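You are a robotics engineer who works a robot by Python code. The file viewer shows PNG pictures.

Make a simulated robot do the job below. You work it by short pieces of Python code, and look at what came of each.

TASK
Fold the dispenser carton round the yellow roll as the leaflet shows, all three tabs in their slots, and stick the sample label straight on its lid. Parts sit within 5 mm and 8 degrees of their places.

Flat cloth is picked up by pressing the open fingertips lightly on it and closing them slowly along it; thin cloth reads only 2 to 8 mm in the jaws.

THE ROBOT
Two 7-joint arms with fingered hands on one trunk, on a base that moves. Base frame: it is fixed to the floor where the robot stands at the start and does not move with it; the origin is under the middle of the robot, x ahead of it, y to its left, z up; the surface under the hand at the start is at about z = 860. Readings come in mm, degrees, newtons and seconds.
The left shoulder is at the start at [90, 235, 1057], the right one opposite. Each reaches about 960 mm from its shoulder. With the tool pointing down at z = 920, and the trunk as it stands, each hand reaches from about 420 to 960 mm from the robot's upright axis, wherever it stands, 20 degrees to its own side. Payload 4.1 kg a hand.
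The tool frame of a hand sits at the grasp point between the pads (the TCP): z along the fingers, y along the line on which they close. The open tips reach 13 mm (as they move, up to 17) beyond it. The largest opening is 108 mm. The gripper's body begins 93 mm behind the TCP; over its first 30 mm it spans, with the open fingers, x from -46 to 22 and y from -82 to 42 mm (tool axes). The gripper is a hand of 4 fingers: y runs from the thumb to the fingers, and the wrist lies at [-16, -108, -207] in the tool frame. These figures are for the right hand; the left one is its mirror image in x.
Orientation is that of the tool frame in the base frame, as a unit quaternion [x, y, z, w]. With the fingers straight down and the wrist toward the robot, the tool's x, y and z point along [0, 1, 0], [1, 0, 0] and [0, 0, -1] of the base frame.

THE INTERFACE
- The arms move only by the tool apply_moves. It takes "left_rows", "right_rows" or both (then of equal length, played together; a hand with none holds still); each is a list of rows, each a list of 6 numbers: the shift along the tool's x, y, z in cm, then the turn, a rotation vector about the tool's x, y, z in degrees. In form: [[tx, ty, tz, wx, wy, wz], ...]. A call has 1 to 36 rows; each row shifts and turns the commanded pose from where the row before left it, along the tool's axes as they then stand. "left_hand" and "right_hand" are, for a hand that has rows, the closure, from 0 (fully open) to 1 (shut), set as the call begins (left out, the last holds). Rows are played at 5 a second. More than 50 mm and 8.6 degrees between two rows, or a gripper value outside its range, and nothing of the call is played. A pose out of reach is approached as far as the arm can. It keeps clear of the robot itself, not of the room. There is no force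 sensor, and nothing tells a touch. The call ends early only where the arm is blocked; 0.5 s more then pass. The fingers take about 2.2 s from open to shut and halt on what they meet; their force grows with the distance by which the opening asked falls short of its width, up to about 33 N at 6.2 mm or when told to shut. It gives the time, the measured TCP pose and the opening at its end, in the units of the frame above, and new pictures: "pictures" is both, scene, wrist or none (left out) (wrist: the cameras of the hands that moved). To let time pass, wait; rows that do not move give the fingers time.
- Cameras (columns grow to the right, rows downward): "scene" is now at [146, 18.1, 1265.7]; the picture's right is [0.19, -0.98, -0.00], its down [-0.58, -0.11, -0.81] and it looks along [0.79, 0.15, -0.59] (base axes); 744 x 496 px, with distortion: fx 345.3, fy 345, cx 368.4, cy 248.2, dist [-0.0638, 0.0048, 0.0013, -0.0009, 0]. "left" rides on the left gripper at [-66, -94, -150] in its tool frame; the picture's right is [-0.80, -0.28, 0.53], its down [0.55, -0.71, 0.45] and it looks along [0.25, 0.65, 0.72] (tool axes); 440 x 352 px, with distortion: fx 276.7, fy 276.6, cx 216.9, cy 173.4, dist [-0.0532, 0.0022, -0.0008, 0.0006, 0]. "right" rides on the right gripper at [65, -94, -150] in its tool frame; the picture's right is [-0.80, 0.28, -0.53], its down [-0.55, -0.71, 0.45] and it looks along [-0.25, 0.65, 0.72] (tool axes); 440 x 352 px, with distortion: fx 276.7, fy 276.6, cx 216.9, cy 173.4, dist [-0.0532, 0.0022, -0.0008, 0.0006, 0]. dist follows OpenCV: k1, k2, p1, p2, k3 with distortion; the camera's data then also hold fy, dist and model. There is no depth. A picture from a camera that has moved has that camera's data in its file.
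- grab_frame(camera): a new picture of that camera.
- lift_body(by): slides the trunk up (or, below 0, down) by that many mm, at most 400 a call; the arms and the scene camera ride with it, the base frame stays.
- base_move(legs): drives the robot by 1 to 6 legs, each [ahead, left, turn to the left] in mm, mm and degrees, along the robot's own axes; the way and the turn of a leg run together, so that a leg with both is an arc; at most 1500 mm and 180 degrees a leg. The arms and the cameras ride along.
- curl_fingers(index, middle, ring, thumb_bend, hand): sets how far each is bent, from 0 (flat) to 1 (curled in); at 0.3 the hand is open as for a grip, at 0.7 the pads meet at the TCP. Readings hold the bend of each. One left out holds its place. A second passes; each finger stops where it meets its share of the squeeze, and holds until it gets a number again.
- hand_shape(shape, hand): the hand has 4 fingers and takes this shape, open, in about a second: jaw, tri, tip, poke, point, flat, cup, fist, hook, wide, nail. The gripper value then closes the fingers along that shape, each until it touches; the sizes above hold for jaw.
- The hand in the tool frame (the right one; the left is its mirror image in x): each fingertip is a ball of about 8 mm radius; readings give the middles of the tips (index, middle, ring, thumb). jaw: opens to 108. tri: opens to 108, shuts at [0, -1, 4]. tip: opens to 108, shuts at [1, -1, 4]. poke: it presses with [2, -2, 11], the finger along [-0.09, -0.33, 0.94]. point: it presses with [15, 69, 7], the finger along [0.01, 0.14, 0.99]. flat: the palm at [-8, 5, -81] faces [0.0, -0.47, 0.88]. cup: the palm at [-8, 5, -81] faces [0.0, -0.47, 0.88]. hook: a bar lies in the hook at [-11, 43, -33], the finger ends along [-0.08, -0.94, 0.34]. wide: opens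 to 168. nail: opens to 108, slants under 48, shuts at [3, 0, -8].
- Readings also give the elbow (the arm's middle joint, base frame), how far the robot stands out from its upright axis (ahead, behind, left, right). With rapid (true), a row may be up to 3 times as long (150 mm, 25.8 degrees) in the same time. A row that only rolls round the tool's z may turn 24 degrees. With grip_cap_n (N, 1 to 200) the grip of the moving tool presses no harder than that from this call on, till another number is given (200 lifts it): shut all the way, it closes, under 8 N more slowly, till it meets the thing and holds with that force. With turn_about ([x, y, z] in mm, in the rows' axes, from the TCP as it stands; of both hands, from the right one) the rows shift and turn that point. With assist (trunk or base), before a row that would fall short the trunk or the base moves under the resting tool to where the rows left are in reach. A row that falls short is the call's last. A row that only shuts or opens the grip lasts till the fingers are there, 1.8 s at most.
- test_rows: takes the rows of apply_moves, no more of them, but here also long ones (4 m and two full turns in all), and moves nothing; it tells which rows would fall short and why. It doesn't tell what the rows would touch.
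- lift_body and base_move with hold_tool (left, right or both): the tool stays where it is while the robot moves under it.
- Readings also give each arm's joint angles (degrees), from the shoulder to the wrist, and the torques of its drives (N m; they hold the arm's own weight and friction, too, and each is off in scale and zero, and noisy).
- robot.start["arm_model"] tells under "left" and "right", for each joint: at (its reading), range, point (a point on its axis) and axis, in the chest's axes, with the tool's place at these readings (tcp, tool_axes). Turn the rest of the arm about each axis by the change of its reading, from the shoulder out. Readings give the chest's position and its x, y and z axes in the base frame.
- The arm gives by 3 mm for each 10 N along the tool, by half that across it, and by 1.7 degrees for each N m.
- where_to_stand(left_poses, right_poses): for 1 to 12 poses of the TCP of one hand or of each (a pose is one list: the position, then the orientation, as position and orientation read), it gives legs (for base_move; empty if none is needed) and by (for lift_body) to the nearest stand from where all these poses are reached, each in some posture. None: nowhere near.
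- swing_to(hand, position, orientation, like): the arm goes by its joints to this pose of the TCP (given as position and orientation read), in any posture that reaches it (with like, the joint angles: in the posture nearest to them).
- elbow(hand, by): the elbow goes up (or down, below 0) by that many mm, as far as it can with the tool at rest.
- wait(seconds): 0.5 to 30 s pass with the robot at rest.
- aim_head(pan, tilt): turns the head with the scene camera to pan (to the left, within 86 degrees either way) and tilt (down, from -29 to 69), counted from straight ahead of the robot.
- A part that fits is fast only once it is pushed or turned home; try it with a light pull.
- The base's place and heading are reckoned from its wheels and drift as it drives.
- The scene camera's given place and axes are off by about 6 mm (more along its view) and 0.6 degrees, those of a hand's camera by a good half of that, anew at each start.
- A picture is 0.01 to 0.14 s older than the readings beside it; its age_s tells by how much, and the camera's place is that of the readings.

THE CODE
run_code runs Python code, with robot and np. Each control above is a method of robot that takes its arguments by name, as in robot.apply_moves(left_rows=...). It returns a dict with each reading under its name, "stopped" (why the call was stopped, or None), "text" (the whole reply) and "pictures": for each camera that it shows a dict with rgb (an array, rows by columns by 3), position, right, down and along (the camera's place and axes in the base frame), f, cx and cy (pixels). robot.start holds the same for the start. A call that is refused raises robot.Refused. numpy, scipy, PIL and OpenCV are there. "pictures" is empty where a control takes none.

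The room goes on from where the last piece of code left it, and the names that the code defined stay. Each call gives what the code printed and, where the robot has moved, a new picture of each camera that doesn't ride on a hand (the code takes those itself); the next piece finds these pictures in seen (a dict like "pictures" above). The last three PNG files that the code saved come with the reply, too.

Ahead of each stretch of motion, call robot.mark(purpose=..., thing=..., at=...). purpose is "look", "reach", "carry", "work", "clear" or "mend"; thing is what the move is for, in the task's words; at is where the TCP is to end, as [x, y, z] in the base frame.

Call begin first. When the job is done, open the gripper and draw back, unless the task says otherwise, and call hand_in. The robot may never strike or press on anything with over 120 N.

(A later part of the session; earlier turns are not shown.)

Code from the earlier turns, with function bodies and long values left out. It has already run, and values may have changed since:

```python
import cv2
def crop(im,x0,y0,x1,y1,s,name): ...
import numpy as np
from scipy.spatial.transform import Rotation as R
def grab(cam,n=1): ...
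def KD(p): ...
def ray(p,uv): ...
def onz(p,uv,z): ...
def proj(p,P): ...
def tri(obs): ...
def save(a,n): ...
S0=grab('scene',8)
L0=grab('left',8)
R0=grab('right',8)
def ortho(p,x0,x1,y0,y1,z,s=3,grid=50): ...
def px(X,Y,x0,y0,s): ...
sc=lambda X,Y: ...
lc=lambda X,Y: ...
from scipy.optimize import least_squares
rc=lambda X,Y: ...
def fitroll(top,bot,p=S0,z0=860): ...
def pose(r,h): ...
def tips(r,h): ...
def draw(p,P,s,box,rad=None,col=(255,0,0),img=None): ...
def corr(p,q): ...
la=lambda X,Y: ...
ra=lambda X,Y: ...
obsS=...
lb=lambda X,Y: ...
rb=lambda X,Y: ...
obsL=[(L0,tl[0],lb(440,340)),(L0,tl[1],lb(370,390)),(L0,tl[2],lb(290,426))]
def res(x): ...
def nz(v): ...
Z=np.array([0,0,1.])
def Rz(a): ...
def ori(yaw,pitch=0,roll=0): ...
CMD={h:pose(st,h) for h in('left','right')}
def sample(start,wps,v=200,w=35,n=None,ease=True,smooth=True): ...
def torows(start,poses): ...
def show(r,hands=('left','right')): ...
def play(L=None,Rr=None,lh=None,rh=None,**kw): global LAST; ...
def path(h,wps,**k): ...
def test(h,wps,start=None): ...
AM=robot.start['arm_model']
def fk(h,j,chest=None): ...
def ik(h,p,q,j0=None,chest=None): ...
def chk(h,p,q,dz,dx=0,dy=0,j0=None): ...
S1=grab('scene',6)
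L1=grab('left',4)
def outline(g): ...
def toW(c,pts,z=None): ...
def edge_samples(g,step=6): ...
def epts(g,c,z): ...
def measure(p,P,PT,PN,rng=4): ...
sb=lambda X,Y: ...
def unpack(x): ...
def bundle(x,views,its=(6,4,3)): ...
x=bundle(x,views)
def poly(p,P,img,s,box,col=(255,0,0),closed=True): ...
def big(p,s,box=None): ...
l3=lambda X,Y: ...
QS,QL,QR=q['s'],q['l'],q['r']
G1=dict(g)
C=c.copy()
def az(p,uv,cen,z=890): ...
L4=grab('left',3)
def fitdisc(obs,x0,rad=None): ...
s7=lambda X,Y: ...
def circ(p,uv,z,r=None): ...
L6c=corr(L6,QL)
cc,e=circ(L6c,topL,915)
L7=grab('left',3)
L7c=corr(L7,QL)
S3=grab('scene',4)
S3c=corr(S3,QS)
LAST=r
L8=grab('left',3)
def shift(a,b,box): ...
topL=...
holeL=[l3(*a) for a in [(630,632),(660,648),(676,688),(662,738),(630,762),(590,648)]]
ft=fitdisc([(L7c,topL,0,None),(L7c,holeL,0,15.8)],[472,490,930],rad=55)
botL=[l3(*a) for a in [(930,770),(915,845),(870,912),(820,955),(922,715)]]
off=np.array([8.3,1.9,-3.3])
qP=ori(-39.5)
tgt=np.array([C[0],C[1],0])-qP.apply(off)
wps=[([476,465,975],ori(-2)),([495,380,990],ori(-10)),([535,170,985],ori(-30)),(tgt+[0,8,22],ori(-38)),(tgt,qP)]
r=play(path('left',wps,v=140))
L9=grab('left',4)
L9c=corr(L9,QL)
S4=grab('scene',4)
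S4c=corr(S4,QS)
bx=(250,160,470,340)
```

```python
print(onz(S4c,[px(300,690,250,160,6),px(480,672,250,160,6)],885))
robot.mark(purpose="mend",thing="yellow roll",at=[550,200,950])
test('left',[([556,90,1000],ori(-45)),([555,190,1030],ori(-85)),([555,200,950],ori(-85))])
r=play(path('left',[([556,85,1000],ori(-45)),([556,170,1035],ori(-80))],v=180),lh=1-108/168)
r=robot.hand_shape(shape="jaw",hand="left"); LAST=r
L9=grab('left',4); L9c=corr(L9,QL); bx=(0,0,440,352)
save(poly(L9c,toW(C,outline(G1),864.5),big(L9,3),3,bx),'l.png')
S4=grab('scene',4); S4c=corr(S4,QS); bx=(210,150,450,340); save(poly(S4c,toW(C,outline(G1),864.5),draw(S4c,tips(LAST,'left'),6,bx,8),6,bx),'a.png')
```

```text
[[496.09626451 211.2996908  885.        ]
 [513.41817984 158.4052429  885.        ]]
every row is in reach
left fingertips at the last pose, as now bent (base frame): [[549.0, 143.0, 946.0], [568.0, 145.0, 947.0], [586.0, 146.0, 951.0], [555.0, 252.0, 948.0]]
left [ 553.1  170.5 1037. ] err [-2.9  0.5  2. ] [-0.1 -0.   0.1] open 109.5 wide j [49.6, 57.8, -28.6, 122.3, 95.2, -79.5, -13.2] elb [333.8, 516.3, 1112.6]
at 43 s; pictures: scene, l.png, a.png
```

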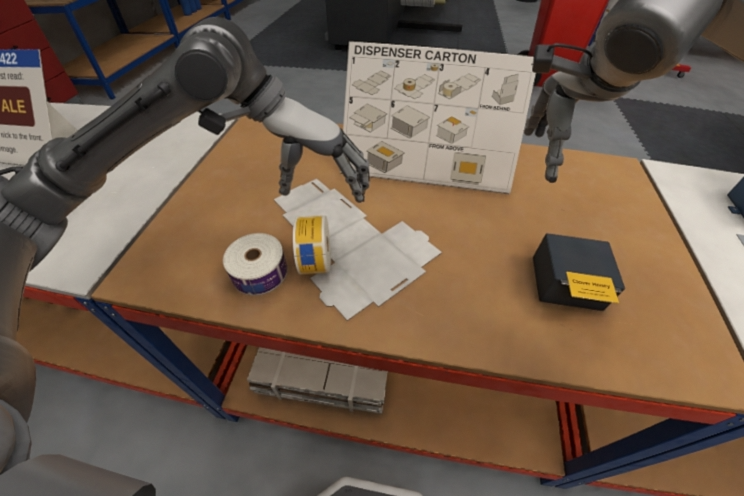

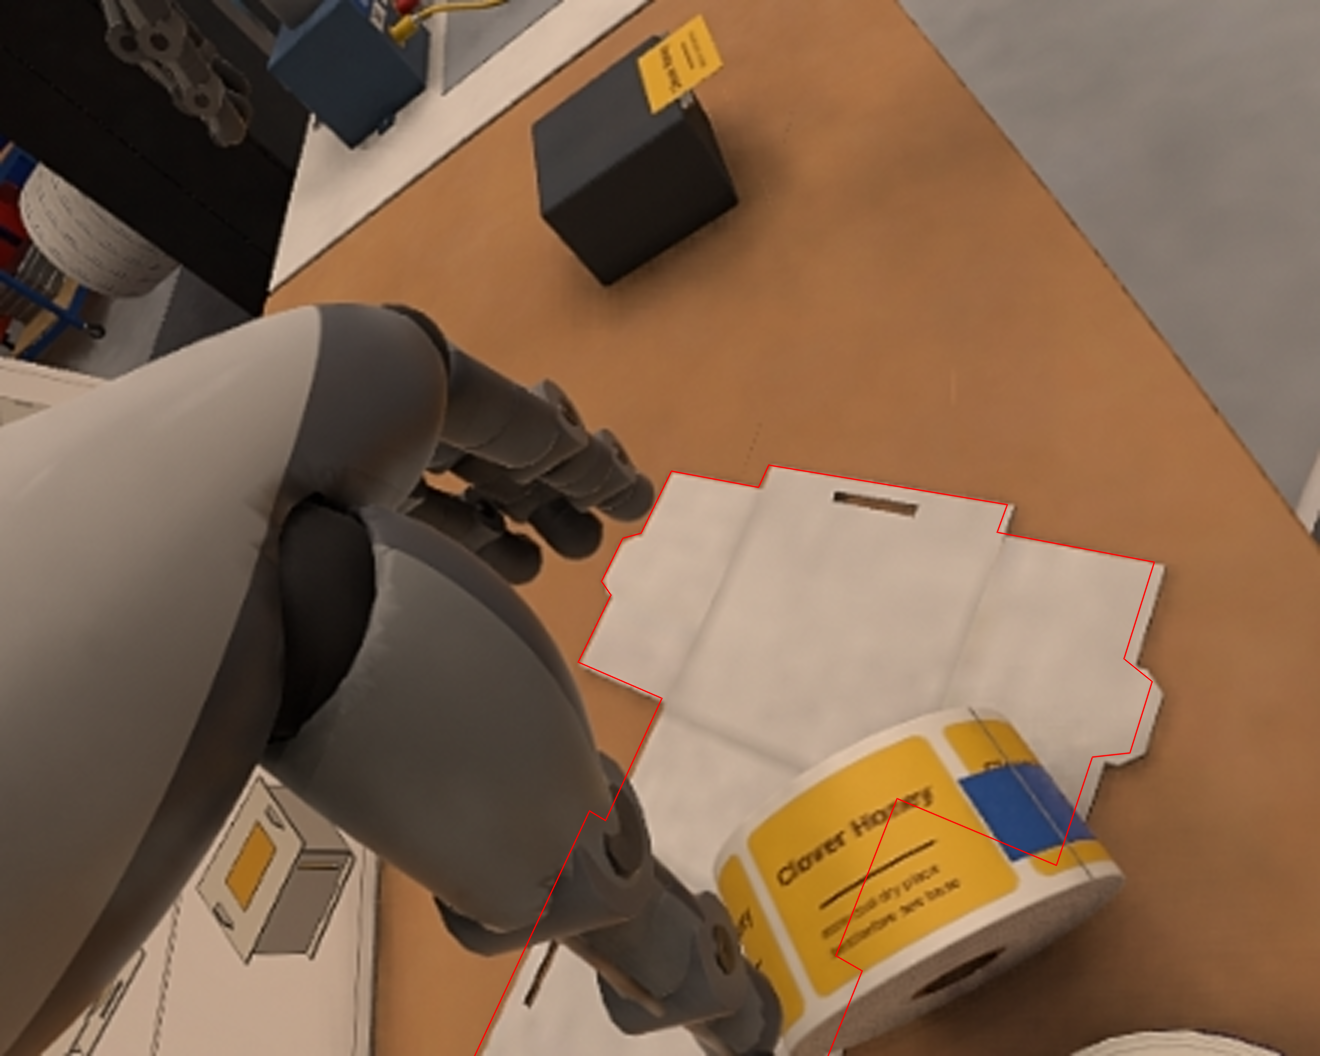

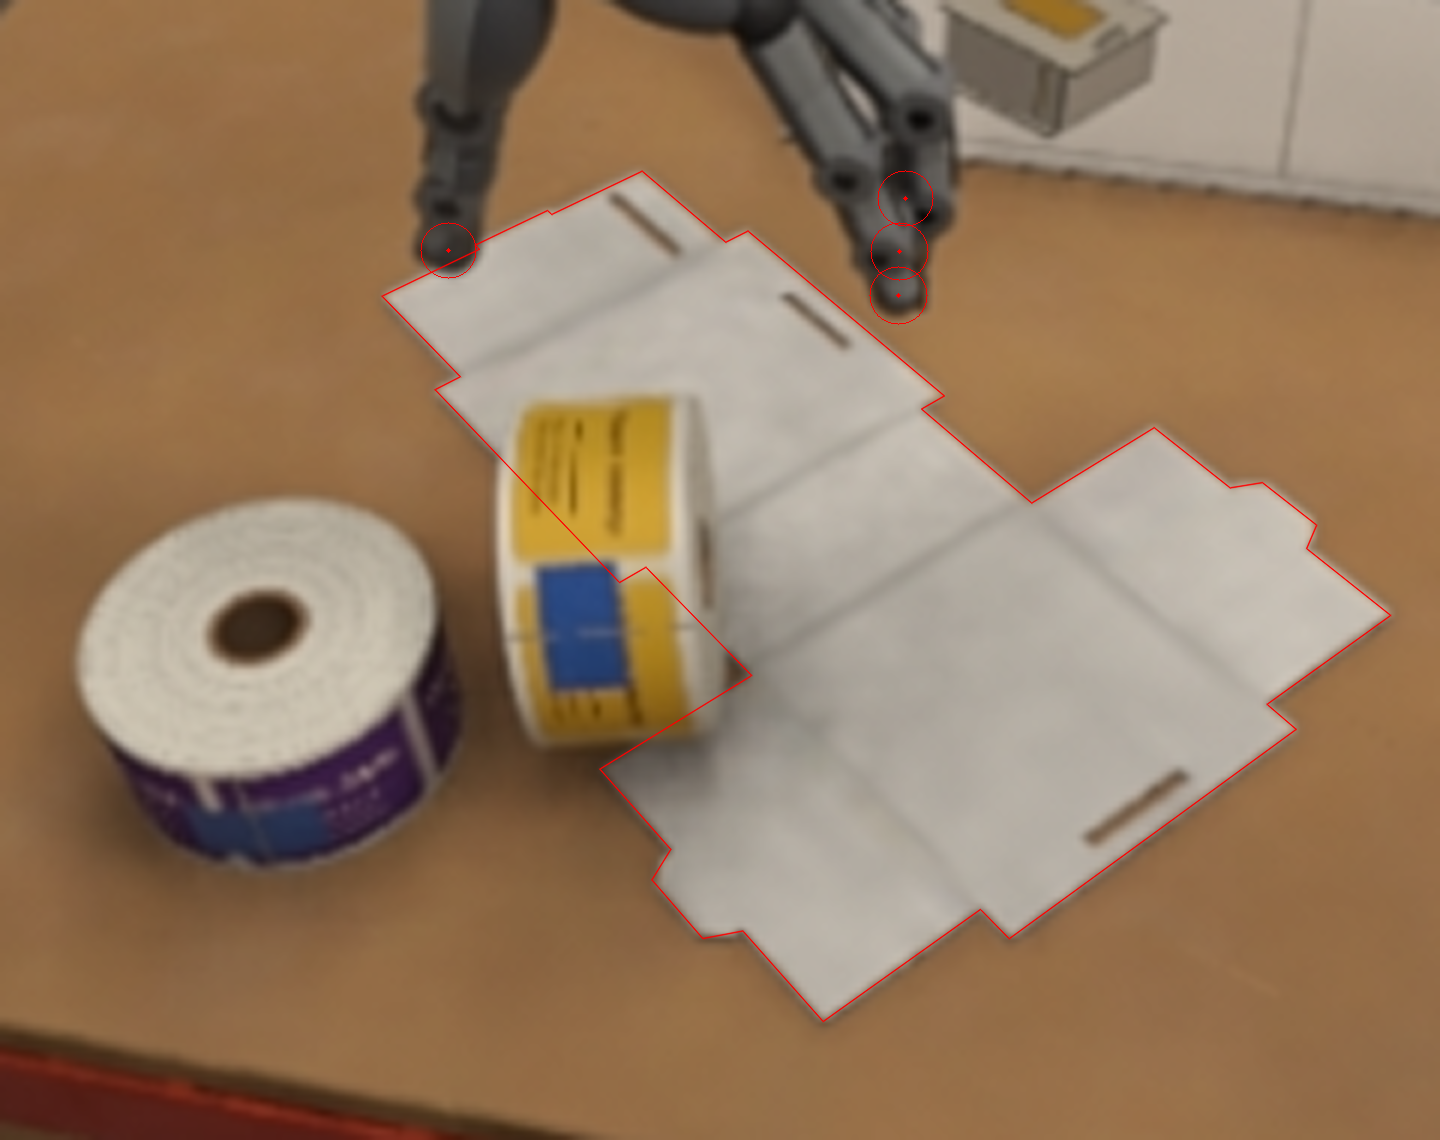

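```python
t4=tips(LAST,'left'); s6=lambda X,Y:px(X,Y,210,150,6)
obsS+= [(S4,t4[0],s6(901,287)),(S4,t4[3],s6(445,243))]
obsL+= [(L9,t4[0],l3(629,497)),(L9,t4[1],l3(576,532)),(L9,t4[2],l3(518,560))]
views=[('s',S0),('s',S1),('l',L0),('l',L1),('r',R0),('l',L9),('s',S4),('l',L4)]
x=bundle(x,views,its=(6,4,3))
q,z,c,g=unpack(x); QS,QL,QR=q['s'],q['l'],q['r']; G1=dict(g); C=c.copy(); ZB=z
L9c=corr(L9,QL);S4c=corr(S4,QS)
def fitwheel(obs,x0):
    def f(q):
        n=np.array([np.cos(np.radians(q[3])),np.sin(np.radians(q[3])),0]); out=[]
        for p,uv,side,rr in obs:
            cen=q[:3]+n*side*q[4]/2; e1=np.cross(n,Z); th=np.linspace(0,2*np.pi,1440)
            ring=proj(p,cen+(rr or q[5])*(np.cos(th)[:,None]*e1+np.sin(th)[:,None]*Z))
            out+= [np.linalg.norm(ring-np.array(u),axis=1).min() for u in uv]
        return np.r_[out,(q[2]-q[5]-(ZB-1.5))*1,(q[5]-55)*.5]
    s=least_squares(f,x0,diff_step=1e-3); return s.x.round(1),np.abs(s.fun).max().round(2)
obs=[(L9c,[l3(*a) for a in [(730,835),(800,775),(870,735),(930,712),(975,707)]],-1,None),
     (L9c,[l3(*a) for a in [(800,1050),(870,985),(960,925),(1050,885),(1110,875),(1124,886),(1080,935),(980,1000),(880,1050)]],1,None),
     (L9c,[l3(*a) for a in [(912,997),(1003,950)]],1,13),
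     (S4c,[s6(*a) for a in [(520,405),(500,470),(497,560),(505,660),(532,742)]],1,None),
     (S4c,[s6(*a) for a in [(690,395),(713,460),(724,560),(726,660),(712,735),(676,480),(682,600)]],-1,None)]
w,e=fitwheel(obs,[545,200,918,103,50,55]); print(w,e)
save(poly(L9c,toW(C,outline(G1),ZB),big(L9,3),3,(0,0)),'l.png')
```

```text
[176, 176, 86, 35, 14, 86, 147, 22] 0.23
{'s': array([ 1.42, -2.24, 10.79, -0.13,  0.3 ,  0.15]), 'l': array([ 0.28, -2.24,  4.06, -0.13, -0.05,  0.16]), 'r': array([-0.28,  0.06,  5.02,  0.06,  0.07,  0.24])} 862.5 [561.2  76.5  50.5] {'w': 61.2, 'd': 60.3, 'sd': 58.6, 'h': 60.2, 'tab': 10.9, 'tb': 19.2, 'tt': 13.7, 'lip': 11.7, 'hb': 61.1, 'ld': 124.5, 'lw': 72.1, 'hf': 59.5, 'ft': 3.1}
[544.7 199.6 914.6 105.5  54.3  54. ] 2.62
at 43 s; pictures: l.png
```

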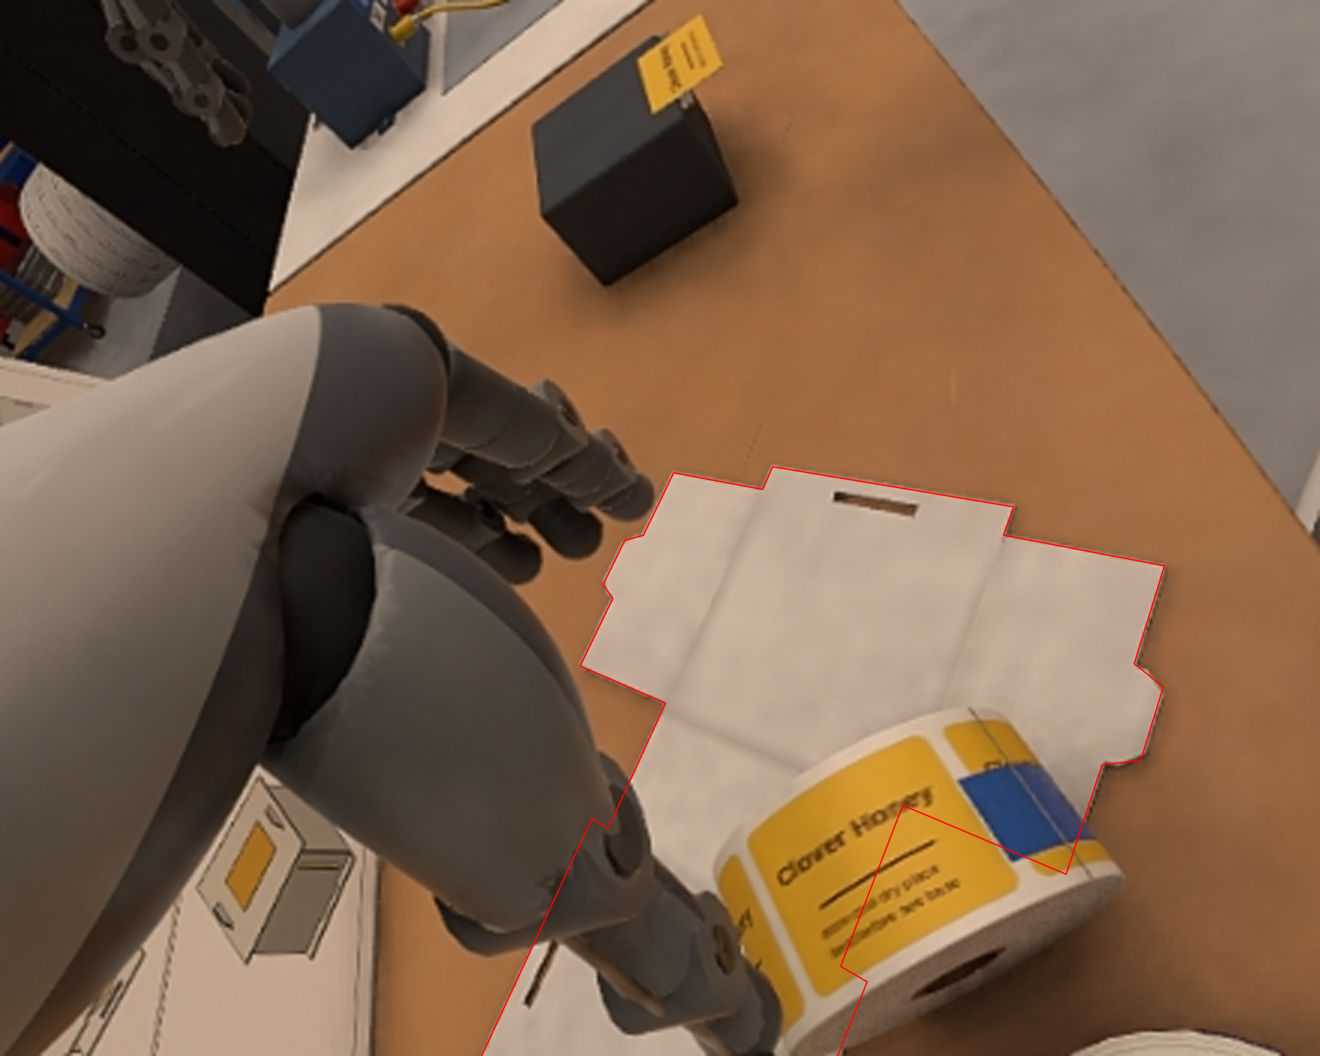

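```python
ZT=ZB-1.5
qG=ori(-74.5); offW=np.array([5,0,33.])
pG=np.array([544.7,199.6,915.5])-qG.apply(offW)
qL=ori(-39.5,60); Pt=np.array([5,-27,33+55.])
Pw=toW(C,[(55,0)],ZB)[0]; pL=Pw-qL.apply(Pt); print(pG,pL)
def holdpose(cen,yaw,pit,clear):
    q=ori(yaw,pit); low=55*np.cos(np.radians(pit))+27*np.sin(np.radians(pit))
    return np.array([cen[0],cen[1],ZB+clear+low])-q.apply(offW),q
cenL=pL+qL.apply(offW); print(cenL)
wpsW=[holdpose([545,197],-72,0,14),holdpose([552,140],-52,12,16),holdpose([565,90],-41,35,14),holdpose(cenL,-39.5,60,8)]
test('left',[(pG,qG)]+wpsW+[(pL,qL),(pL+ori(-39.5).apply([0,-45,0]),qL)])
j=None
for p_,q_ in [(pG,qG)]+wpsW:
    j,e=ik('left',p_,q_,j0=j); P=fk('left',j)[2]; print(p_.round(),j.round(),round(e,1),'elb',P[3].round(),'wr',P[5].round())
r=play(path('left',[(pG+[0,-4,45],qG),(pG+[1.5,0,-1.5],qG)],v=130),lh=1-80/108)
r=play([CMD['left']]*6,lh=1-35/108,grip_cap_n=30); print(r['left_fingertips'])
L10=grab('left',3); L10c=corr(L10,QL); save(draw(L10c,tips(LAST,'left'),3,(0,0,440,352),8),'l.png')
S5=grab('scene',4); S5c=corr(S5,QS); bx=(210,130,450,320); save(draw(S5c,tips(LAST,'left'),6,bx,8),'a.png')
```

```text
[539.88184773 198.26380812 948.5       ] [552.07613418  77.56280831 929.93067489]
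[577.3086595   63.2425546  913.43067489]
every row is in reach
left fingertips at the last pose, as now bent (base frame): [[536.0, 77.0, 982.0], [548.0, 91.0, 982.0], [557.0, 106.0, 985.0], [498.0, 129.0, 877.0]]
[540. 198. 948.] [ 37.  59. -31. 125.  85. -72. -14.] 0.0 elb [ 285.  536. 1070.] wr [ 527.  307. 1155.]
[540. 195. 965.] [ 38.  60. -30. 126.  84. -73. -10.] 0.0 elb [ 288.  536. 1076.] wr [ 522.  303. 1172.]
[544. 142. 970.] [ 29.  49. -27. 135.  56. -70.  14.] 0.0 elb [266. 502. 996.] wr [ 465.  270. 1150.]
[547.  99. 964.] [ 12.  31. -26. 138.  26. -56.  14.] 0.0 elb [179. 419. 880.] wr [ 402.  247. 1072.]
[552.  78. 938.] [ -1.  23. -28. 128.  23. -16.  -1.] 0.0 elb [ 89. 378. 845.] wr [382. 239. 948.]
left [539.4 198.1 947.9] err [-2.  -0.2  0.9] [-0.2 -0.1  0.1] open 83.0 jaw j [36.9, 59.7, -30.6, 125.7, 84.8, -71.7, -13.9] elb [281.4, 537.0, 1069.9]
left [539.7 197.7 947.9] err [-1.7 -0.6  0.9] [-0.2 -0.1  0.1] open 42.6 jaw j [36.9, 59.6, -30.7, 125.7, 84.7, -71.8, -13.9] elb [281.4, 537.0, 1069.9]
[[-8.8, 31.8, 4.1], [10.9, 32.2, 3.5], [26.8, 32.3, 0.5], [3.1, -31.9, 3.4]]
at 47 s; pictures: scene, l.png, a.png
```

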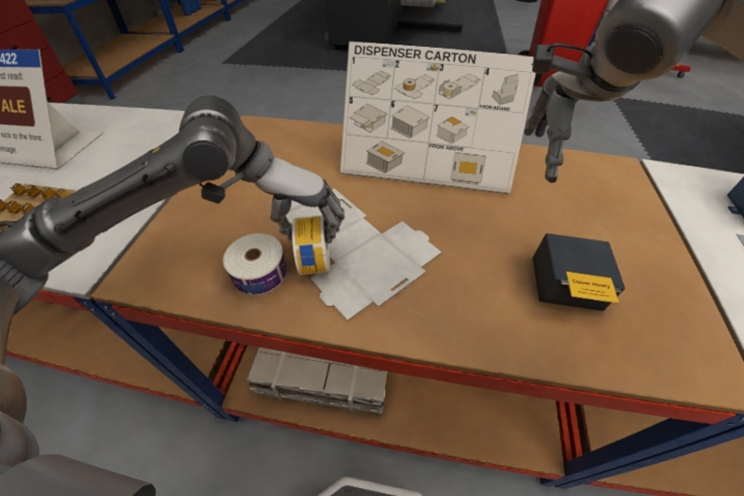

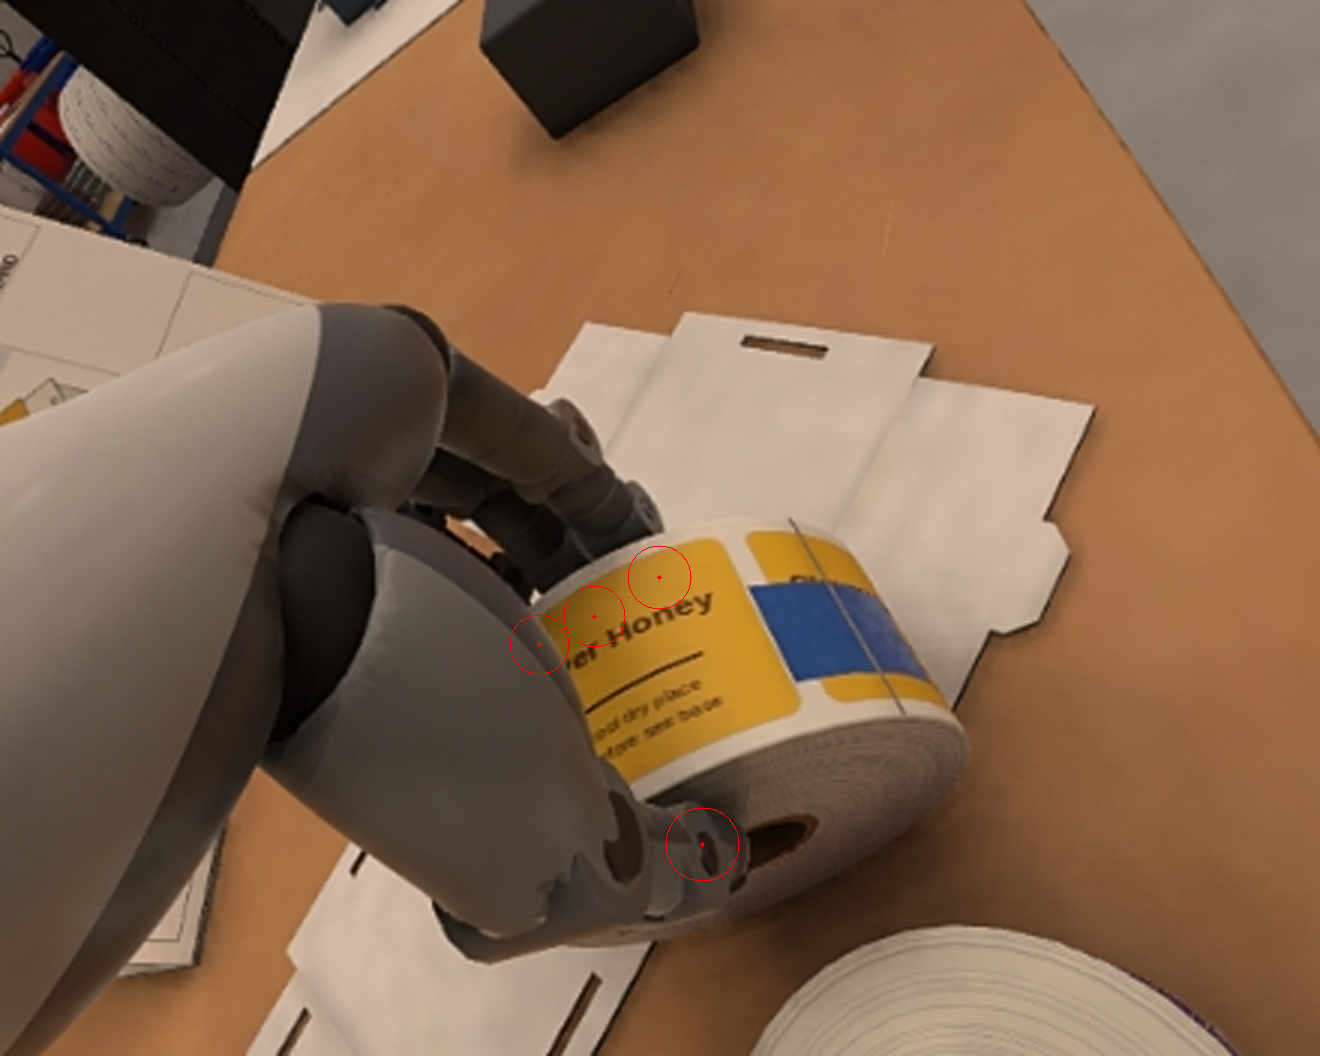

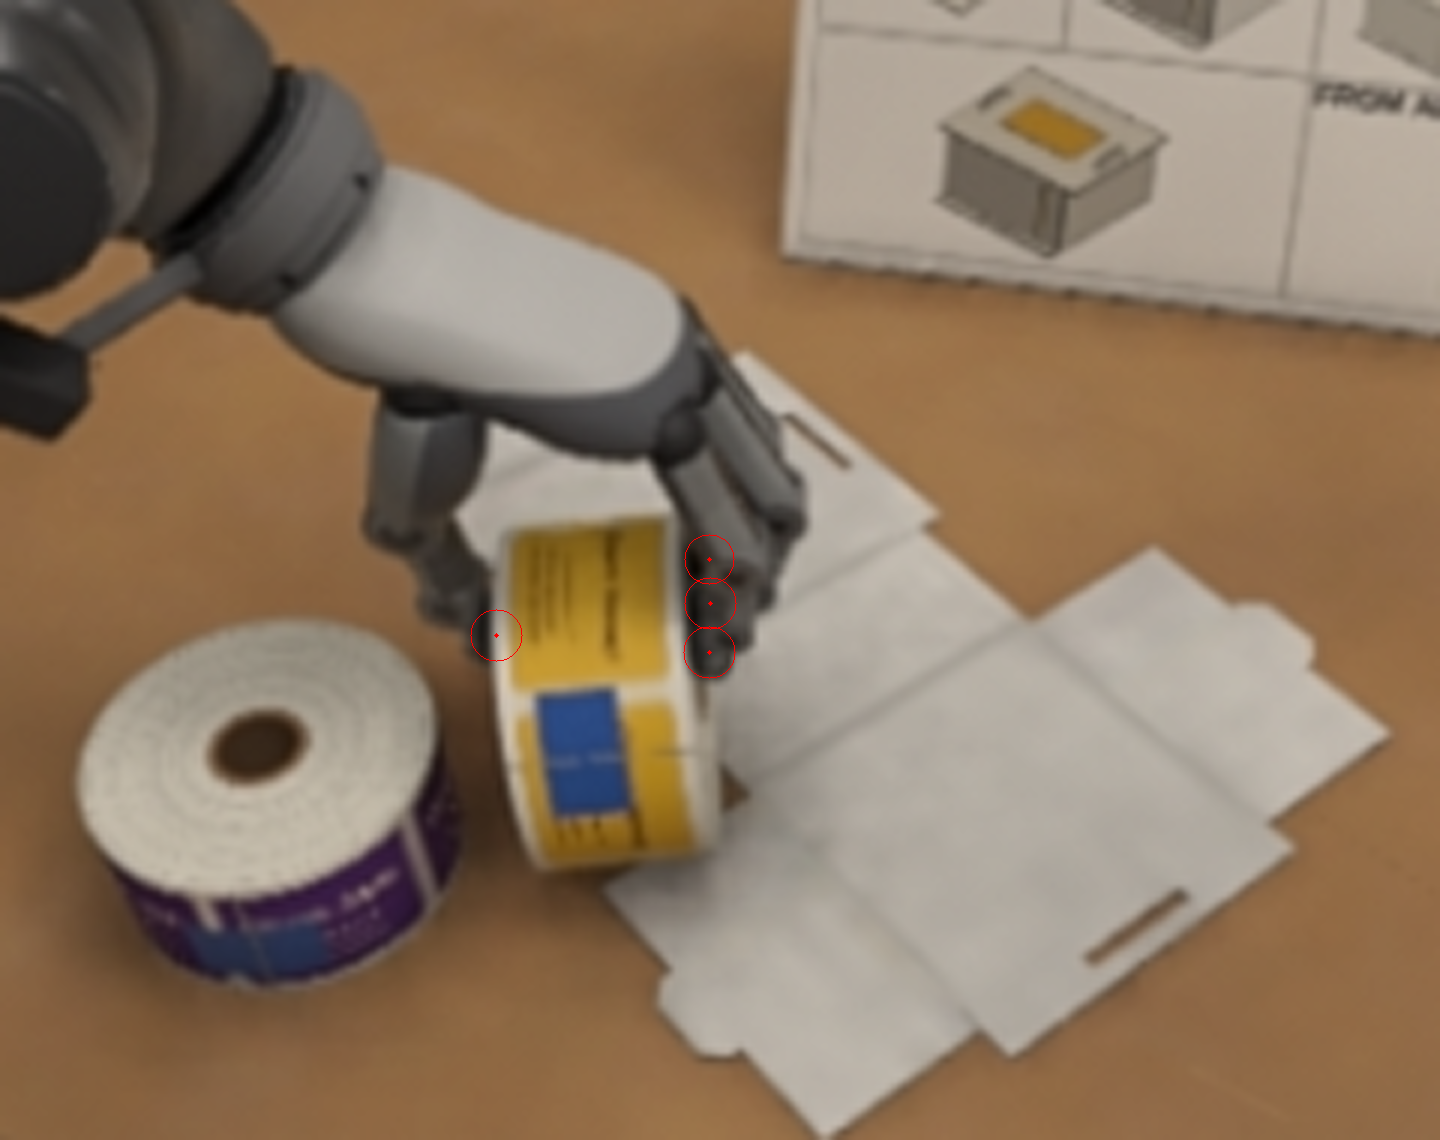

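```python
def fkfull(h,j,chest=None):
    m=AM[h]; T=np.eye(4); P=[];Ax=[]
    for a0,a,pt,ax in zip(m['at'],j,m['point'],m['axis']):
        pt=np.array(pt); P.append(T[:3,:3]@pt+T[:3,3]); Ax.append(T[:3,:3]@nz(ax))
        Rm=R.from_rotvec(nz(ax)*np.radians(a-a0)).as_matrix(); M=np.eye(4);M[:3,:3]=Rm;M[:3,3]=pt-Rm@pt; T=T@M
    c=np.array(LAST['chest position']) if chest is None else chest; A=np.array(LAST['chest axes']).T
    p=c+A@(T[:3,:3]@np.array(m['tcp'])+T[:3,3]); q=R.from_matrix(A@T[:3,:3]@np.array(m['tool_axes']).T)
    return p,q,[c+A@x for x in P],[A@x for x in Ax]
def cyl(a,b,r,n=16,m=4):
    d=nz(b-a); e=nz(np.cross(d,[.3,.5,.8])); f=np.cross(d,e); th=np.linspace(0,2*np.pi,n,endpoint=False)
    ring=r*(np.cos(th)[:,None]*e+np.sin(th)[:,None]*f)
    return np.concatenate([a+t*(b-a)+ring for t in np.linspace(0,1,m)])
def armpts(h,j,chest=None):
    p,q,P,Ax=fkfull(h,j,chest)
    s=np.sign((P[4]-P[5])@Ax[5]); a6=s*Ax[5]; fe=P[5]+a6*abs((P[4]-P[5])@Ax[5])
    mx=-1 if h=='left' else 1
    cam=p+q.apply([65*mx,-94,-150])
    return dict(fore=cyl(P[4],fe,38,m=6),j6=cyl(P[5]-a6*42,fe+a6*45,40),j7=cyl(P[5],P[5]+nz(P[6]-P[5])*95,42),elb=cyl(P[3]-Ax[3]*55,P[3]+Ax[3]*55,55),cam=cam+22*np.array([[a,b,c] for a in(-1,1) for b in(-1,1) for c in(-1,1)])*.8)
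for nm,pp,rr in (('a',S5c,LAST),):
    im=big(pp,2)
    for h in('left','right'):
        for k,v in armpts(h,rr[h+'_joint angles']).items(): im=draw(pp,v,2,(0,0,744,496),img=im)
    save(im,'a.png')
def clear(h,j,chest=None):
    o={}
    for k,v in armpts(h,j,chest).items():
        d=np.where(v[:,0]>375,v[:,2]-861,np.hypot(375-v[:,0],np.clip(v[:,2]-861,0,None)))
        dp=np.hypot(np.clip(np.hypot(v[:,0]-502,v[:,1]-299)-55,0,None),np.clip(v[:,2]-915,0,None))
        o[k]=(int(d.min()),int(dp.min()))
    return o
j=None
for p_,q_ in wpsW+[(pL,qL),(pL+ori(-39.5).apply([0,-45,0]),qL)]:
    j,e=ik('left',p_,q_,j0=j); print(j.round(),clear('left',j))
```

```text
[ 38.  60. -30. 126.  84. -73. -10.] {'fore': (209, 195), 'j6': (266, 212), 'j7': (209, 155), 'elb': (157, 233), 'cam': (235, 181)}
[ 29.  49. -27. 135.  56. -70.  14.] {'fore': (144, 148), 'j6': (229, 189), 'j7': (195, 141), 'elb': (99, 196), 'cam': (218, 172)}
[ 12.  31. -26. 138.  26. -56.  14.] {'fore': (97, 124), 'j6': (152, 128), 'j7': (141, 99), 'elb': (128, 233), 'cam': (154, 146)}
[ -1.  23. -28. 128.  23. -16.  -1.] {'fore': (56, 107), 'j6': (46, 30), 'j7': (45, 37), 'elb': (211, 297), 'cam': (52, 124)}
[ -2.  24. -29. 127.  23. -15.  -2.] {'fore': (49, 105), 'j6': (37, 29), 'j7': (37, 35), 'elb': (214, 299), 'cam': (44, 124)}
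[ -7.  29. -28. 131.  24. -12.  -1.] {'fore': (68, 125), 'j6': (38, 47), 'j7': (41, 35), 'elb': (251, 344), 'cam': (48, 128)}
at 47 s; pictures: a.png
```

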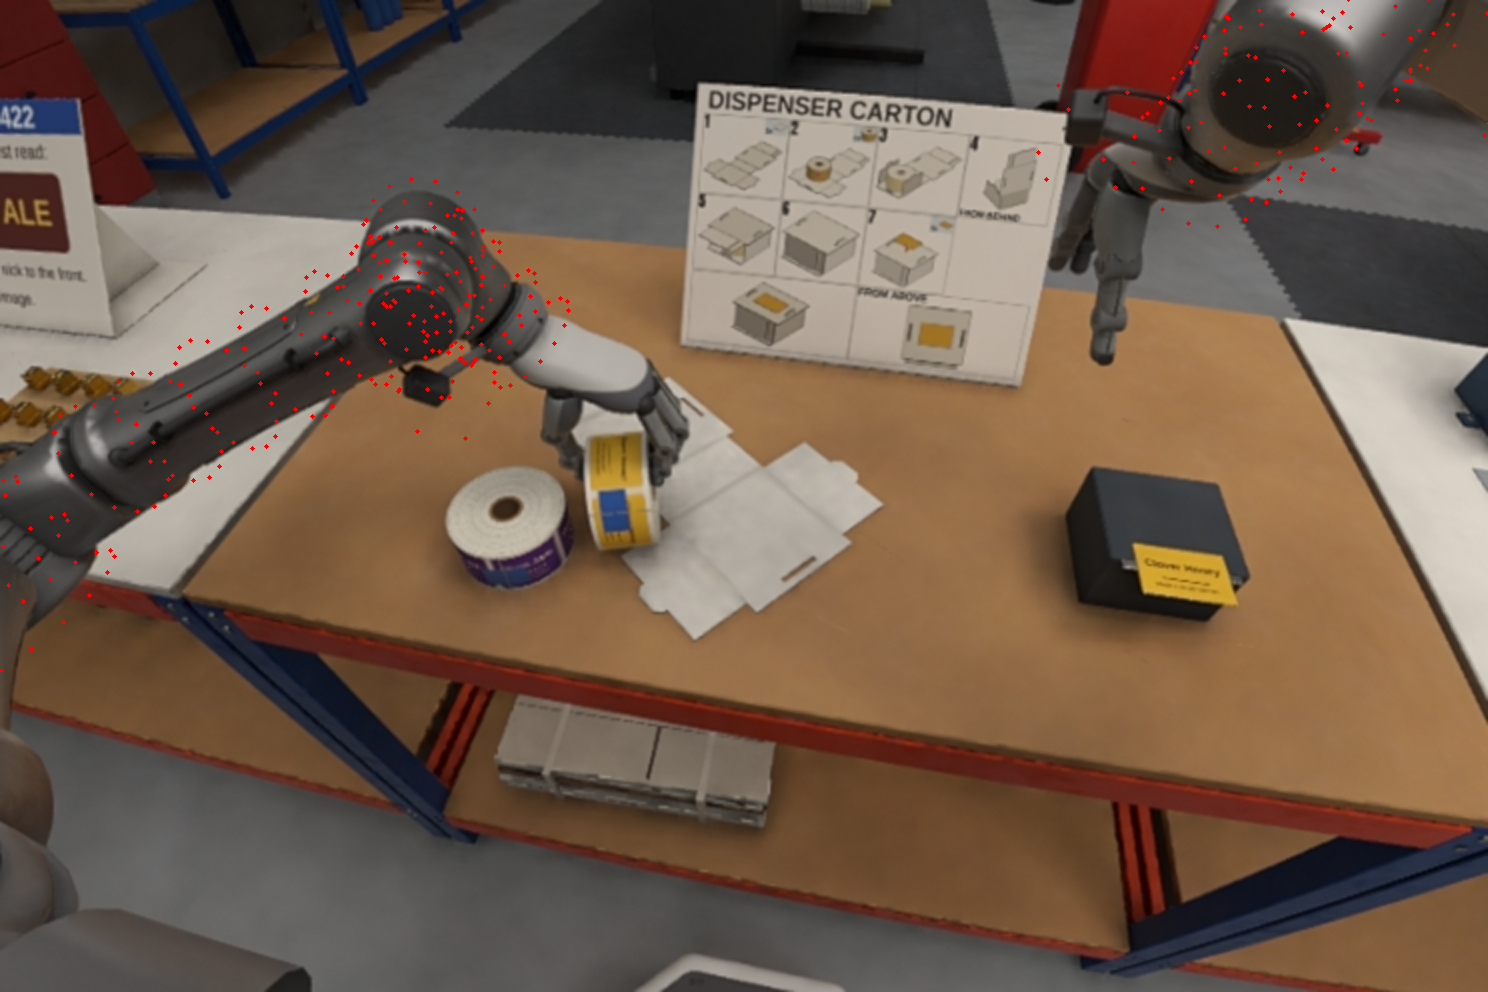

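```python
robot.mark(purpose="mend",thing="yellow roll",at=[552,76,930])
r=play(path('left',[holdpose([545,197],-72,0,14),holdpose([552,140],-52,12,16),holdpose([568,82],-39,40,14)],v=90,w=25)); print(r['left_fingertips'],clear('left',r['left_joint angles']))
j,e=ik('left',pL,qL); print(j.round(),clear('left',j))
L11=grab('left',3); L11c=corr(L11,QL); save(draw(L11c,tips(LAST,'left'),3,(0,0,440,352),8),'l.png')
print(shift(L10,L11,(245,190,300,240)))
```

```text
left [548.3  91.2 962.3] err [-0.1 -0.3  1. ] [ 0.2 -0.   0.2] open 41.4 jaw j [9.3, 31.7, -29.8, 137.2, 16.3, -47.5, 19.1] elb [161.7, 425.5, 876.9]
[[-8.2, 30.5, 3.6], [9.1, 30.2, 4.0], [27.1, 30.2, -0.4], [2.9, -33.3, 3.3]] {'fore': (99, 127), 'j6': (127, 116), 'j7': (130, 94), 'elb': (141, 245), 'cam': (139, 147)}
[ -1.  26. -31. 125.  14. -12.   8.] {'fore': (39, 103), 'j6': (37, 26), 'j7': (37, 35), 'elb': (207, 296), 'cam': (44, 124)}
(array([0.91, 1.95]), 0.971)
at 50 s; pictures: scene, l.png
```

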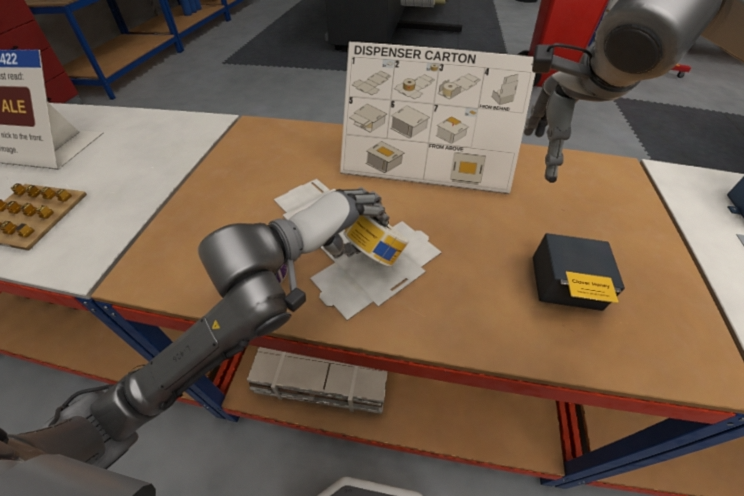

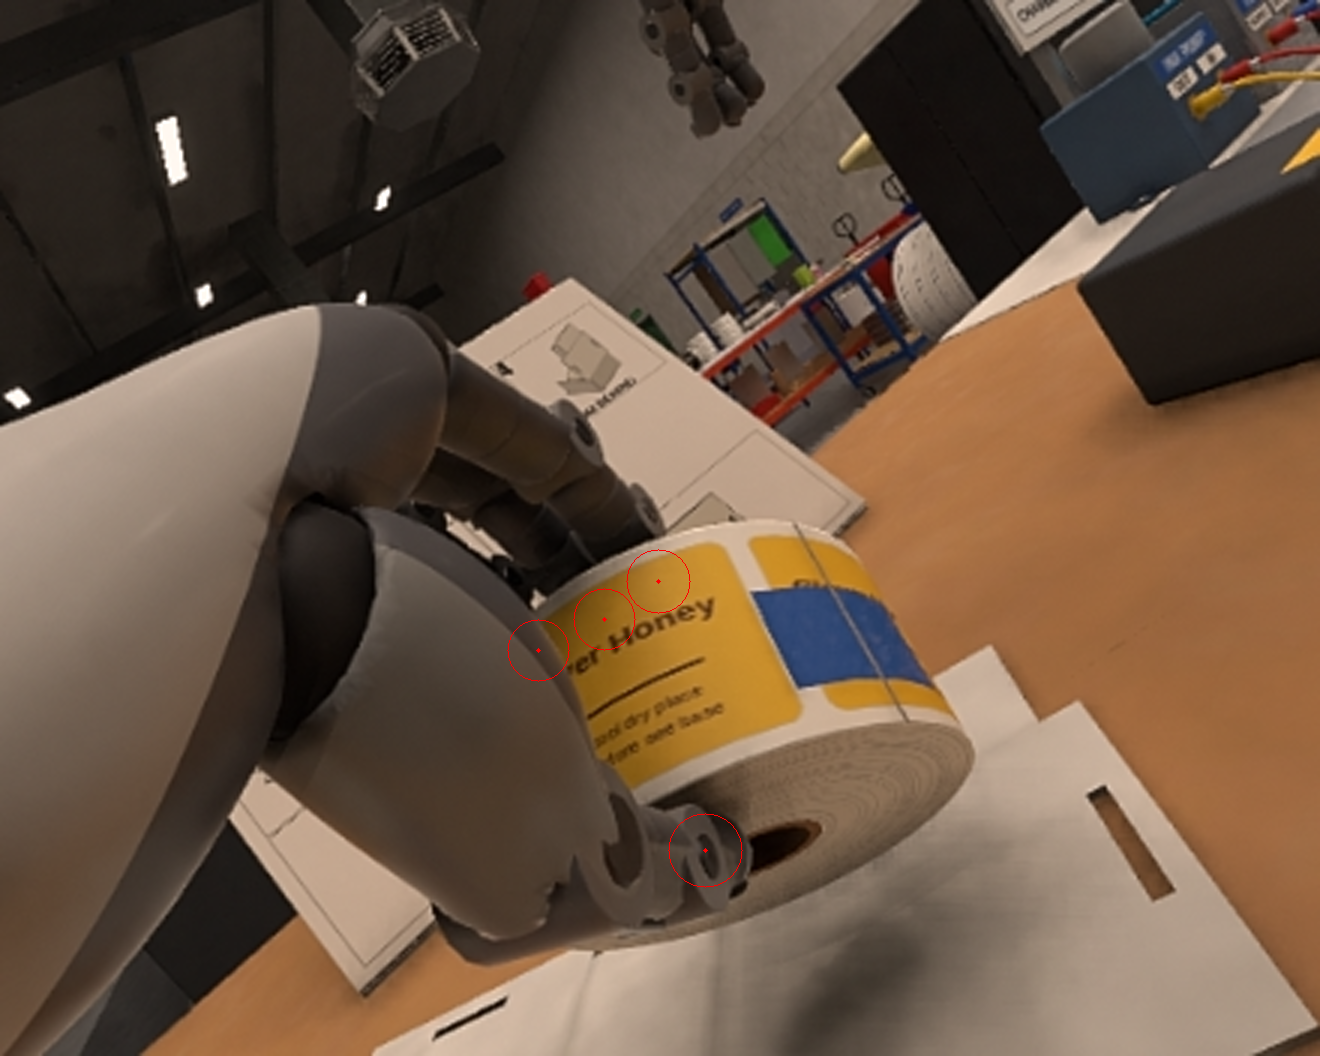

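```python
S6=grab('scene',4); S6c=corr(S6,QS)
p_,q_=pose(LAST,'left')
def fitroll3(obs,x0,frame=None,rad=55,th=51):
    fp,fq=frame
    def f(q):
        Rm=fq*R.from_rotvec(np.radians([q[3],0,q[4]])); n=Rm.apply([0,1,0]); e1=Rm.apply([1,0,0]); e2=Rm.apply([0,0,1]); out=[]; t=np.linspace(0,2*np.pi,2000)
        for p,uv,side,rr in obs:
            cen=fp+fq.apply(q[:3])+n*side*q[5]/2
            ring=proj(p,cen+(rr or rad)*(np.cos(t)[:,None]*e1+np.sin(t)[:,None]*e2))
            for u in uv:
                k=np.linalg.norm(ring[:-1]-np.array(u),axis=1).argmin(); d=nz(ring[k+1]-ring[k]); v=np.array(u)-ring[k]; out.append(d[0]*v[1]-d[1]*v[0])
        return np.r_[out,(q[5]-th)*.5]
    s=least_squares(f,np.r_[x0,th],diff_step=1e-3,x_scale=1); return s.x.round(1),np.abs(s.fun).max().round(2)
obs=[(L11c,[l3(*a) for a in [(545,598),(620,555),(700,527),(770,519),(820,524)]],1,None),
     (L11c,[l3(*a) for a in [(650,797),(740,755),(840,728),(920,721),(965,735),(973,760),(930,820),(850,875),(750,920),(620,950)]],-1,None),
     (L11c,[l3(*a) for a in [(822,828),(800,817),(790,858),(765,826)]],-1,15.8)]
for rad in(54,55): print(fitroll3(obs,[5,.1,33,.1,.1],(p_,q_),rad=rad))
bx=(290,160,460,330); save(draw(S6c,tips(LAST,'left'),7,bx,8),'a.png')
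```

```text
(array([ 3.6, -2.7, 31.1, -0.9, -0.4, 52.8]), np.float64(1.65))
(array([ 4.7, -1.2, 34.3, -0.9, -0.4, 53.6]), np.float64(1.61))
at 50 s; pictures: a.png
```

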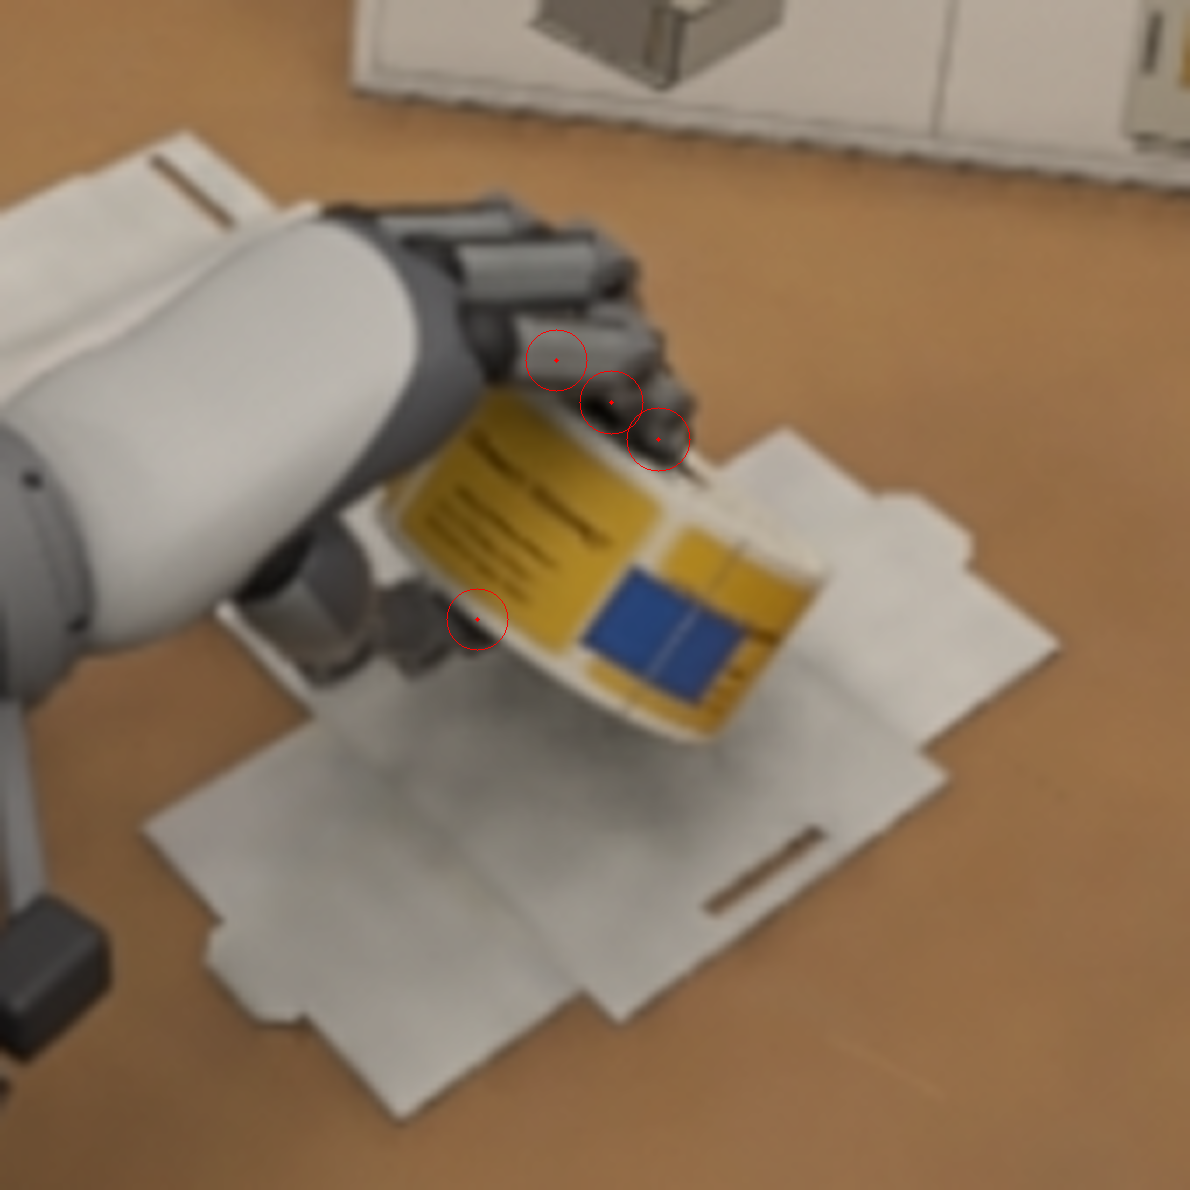

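```python
qL=ori(-37,60); Pt=np.array([4.3,-28,88.]); fw=Rz(-37).apply([1,0,0])
Pw=np.array([C[0],C[1],ZB])+55.5*fw; pL=Pw-qL.apply(Pt)
r=play(path('left',[(pL+[0,0,10],ori(-37,57)),(pL+[0,0,-0.5],qL)],v=50,w=20)); print(clear('left',r['left_joint angles']))
Sa=grab('scene',3)
r=play([CMD['left']]*5,lh=0.0); print(tips(r,'left').round(1))
L12=grab('left',3); L12c=corr(L12,QL); save(poly(L12c,toW(C,outline(G1),ZB),big(L12,3),3,(0,0)),'l.png')
S6=grab('scene',4); S6c=corr(S6,QS);bx=(290,180,460,330); save(np.hstack([big(Sa,5,bx),draw(S6c,tips(LAST,'left'),5,bx,8)]),'a.png')
```

```text
left [551.9  77.  930.9] err [-1.4 -0.1  0.6] [-0.  -0.   0.2] open 41.4 jaw j [-2.4, 22.5, -30.0, 125.9, 10.0, -14.0, 8.9] elb [79.5, 372.0, 838.8]
{'fore': (44, 114), 'j6': (41, 37), 'j7': (40, 44), 'elb': (218, 302), 'cam': (48, 133)}
left [552.   76.6 930.8] err [-1.3 -0.5  0.5] [-0.2 -0.2  0.3] open 100.7 jaw j [-2.4, 22.4, -30.0, 125.7, 10.0, -13.6, 8.8] elb [81.7, 370.5, 841.1]
[[574.5  49.  981.5]
 [585.5  62.5 981.9]
 [593.6  79.3 984.4]
 [534.   98.9 878.4]]
at 60 s; pictures: scene, l.png, a.png
```

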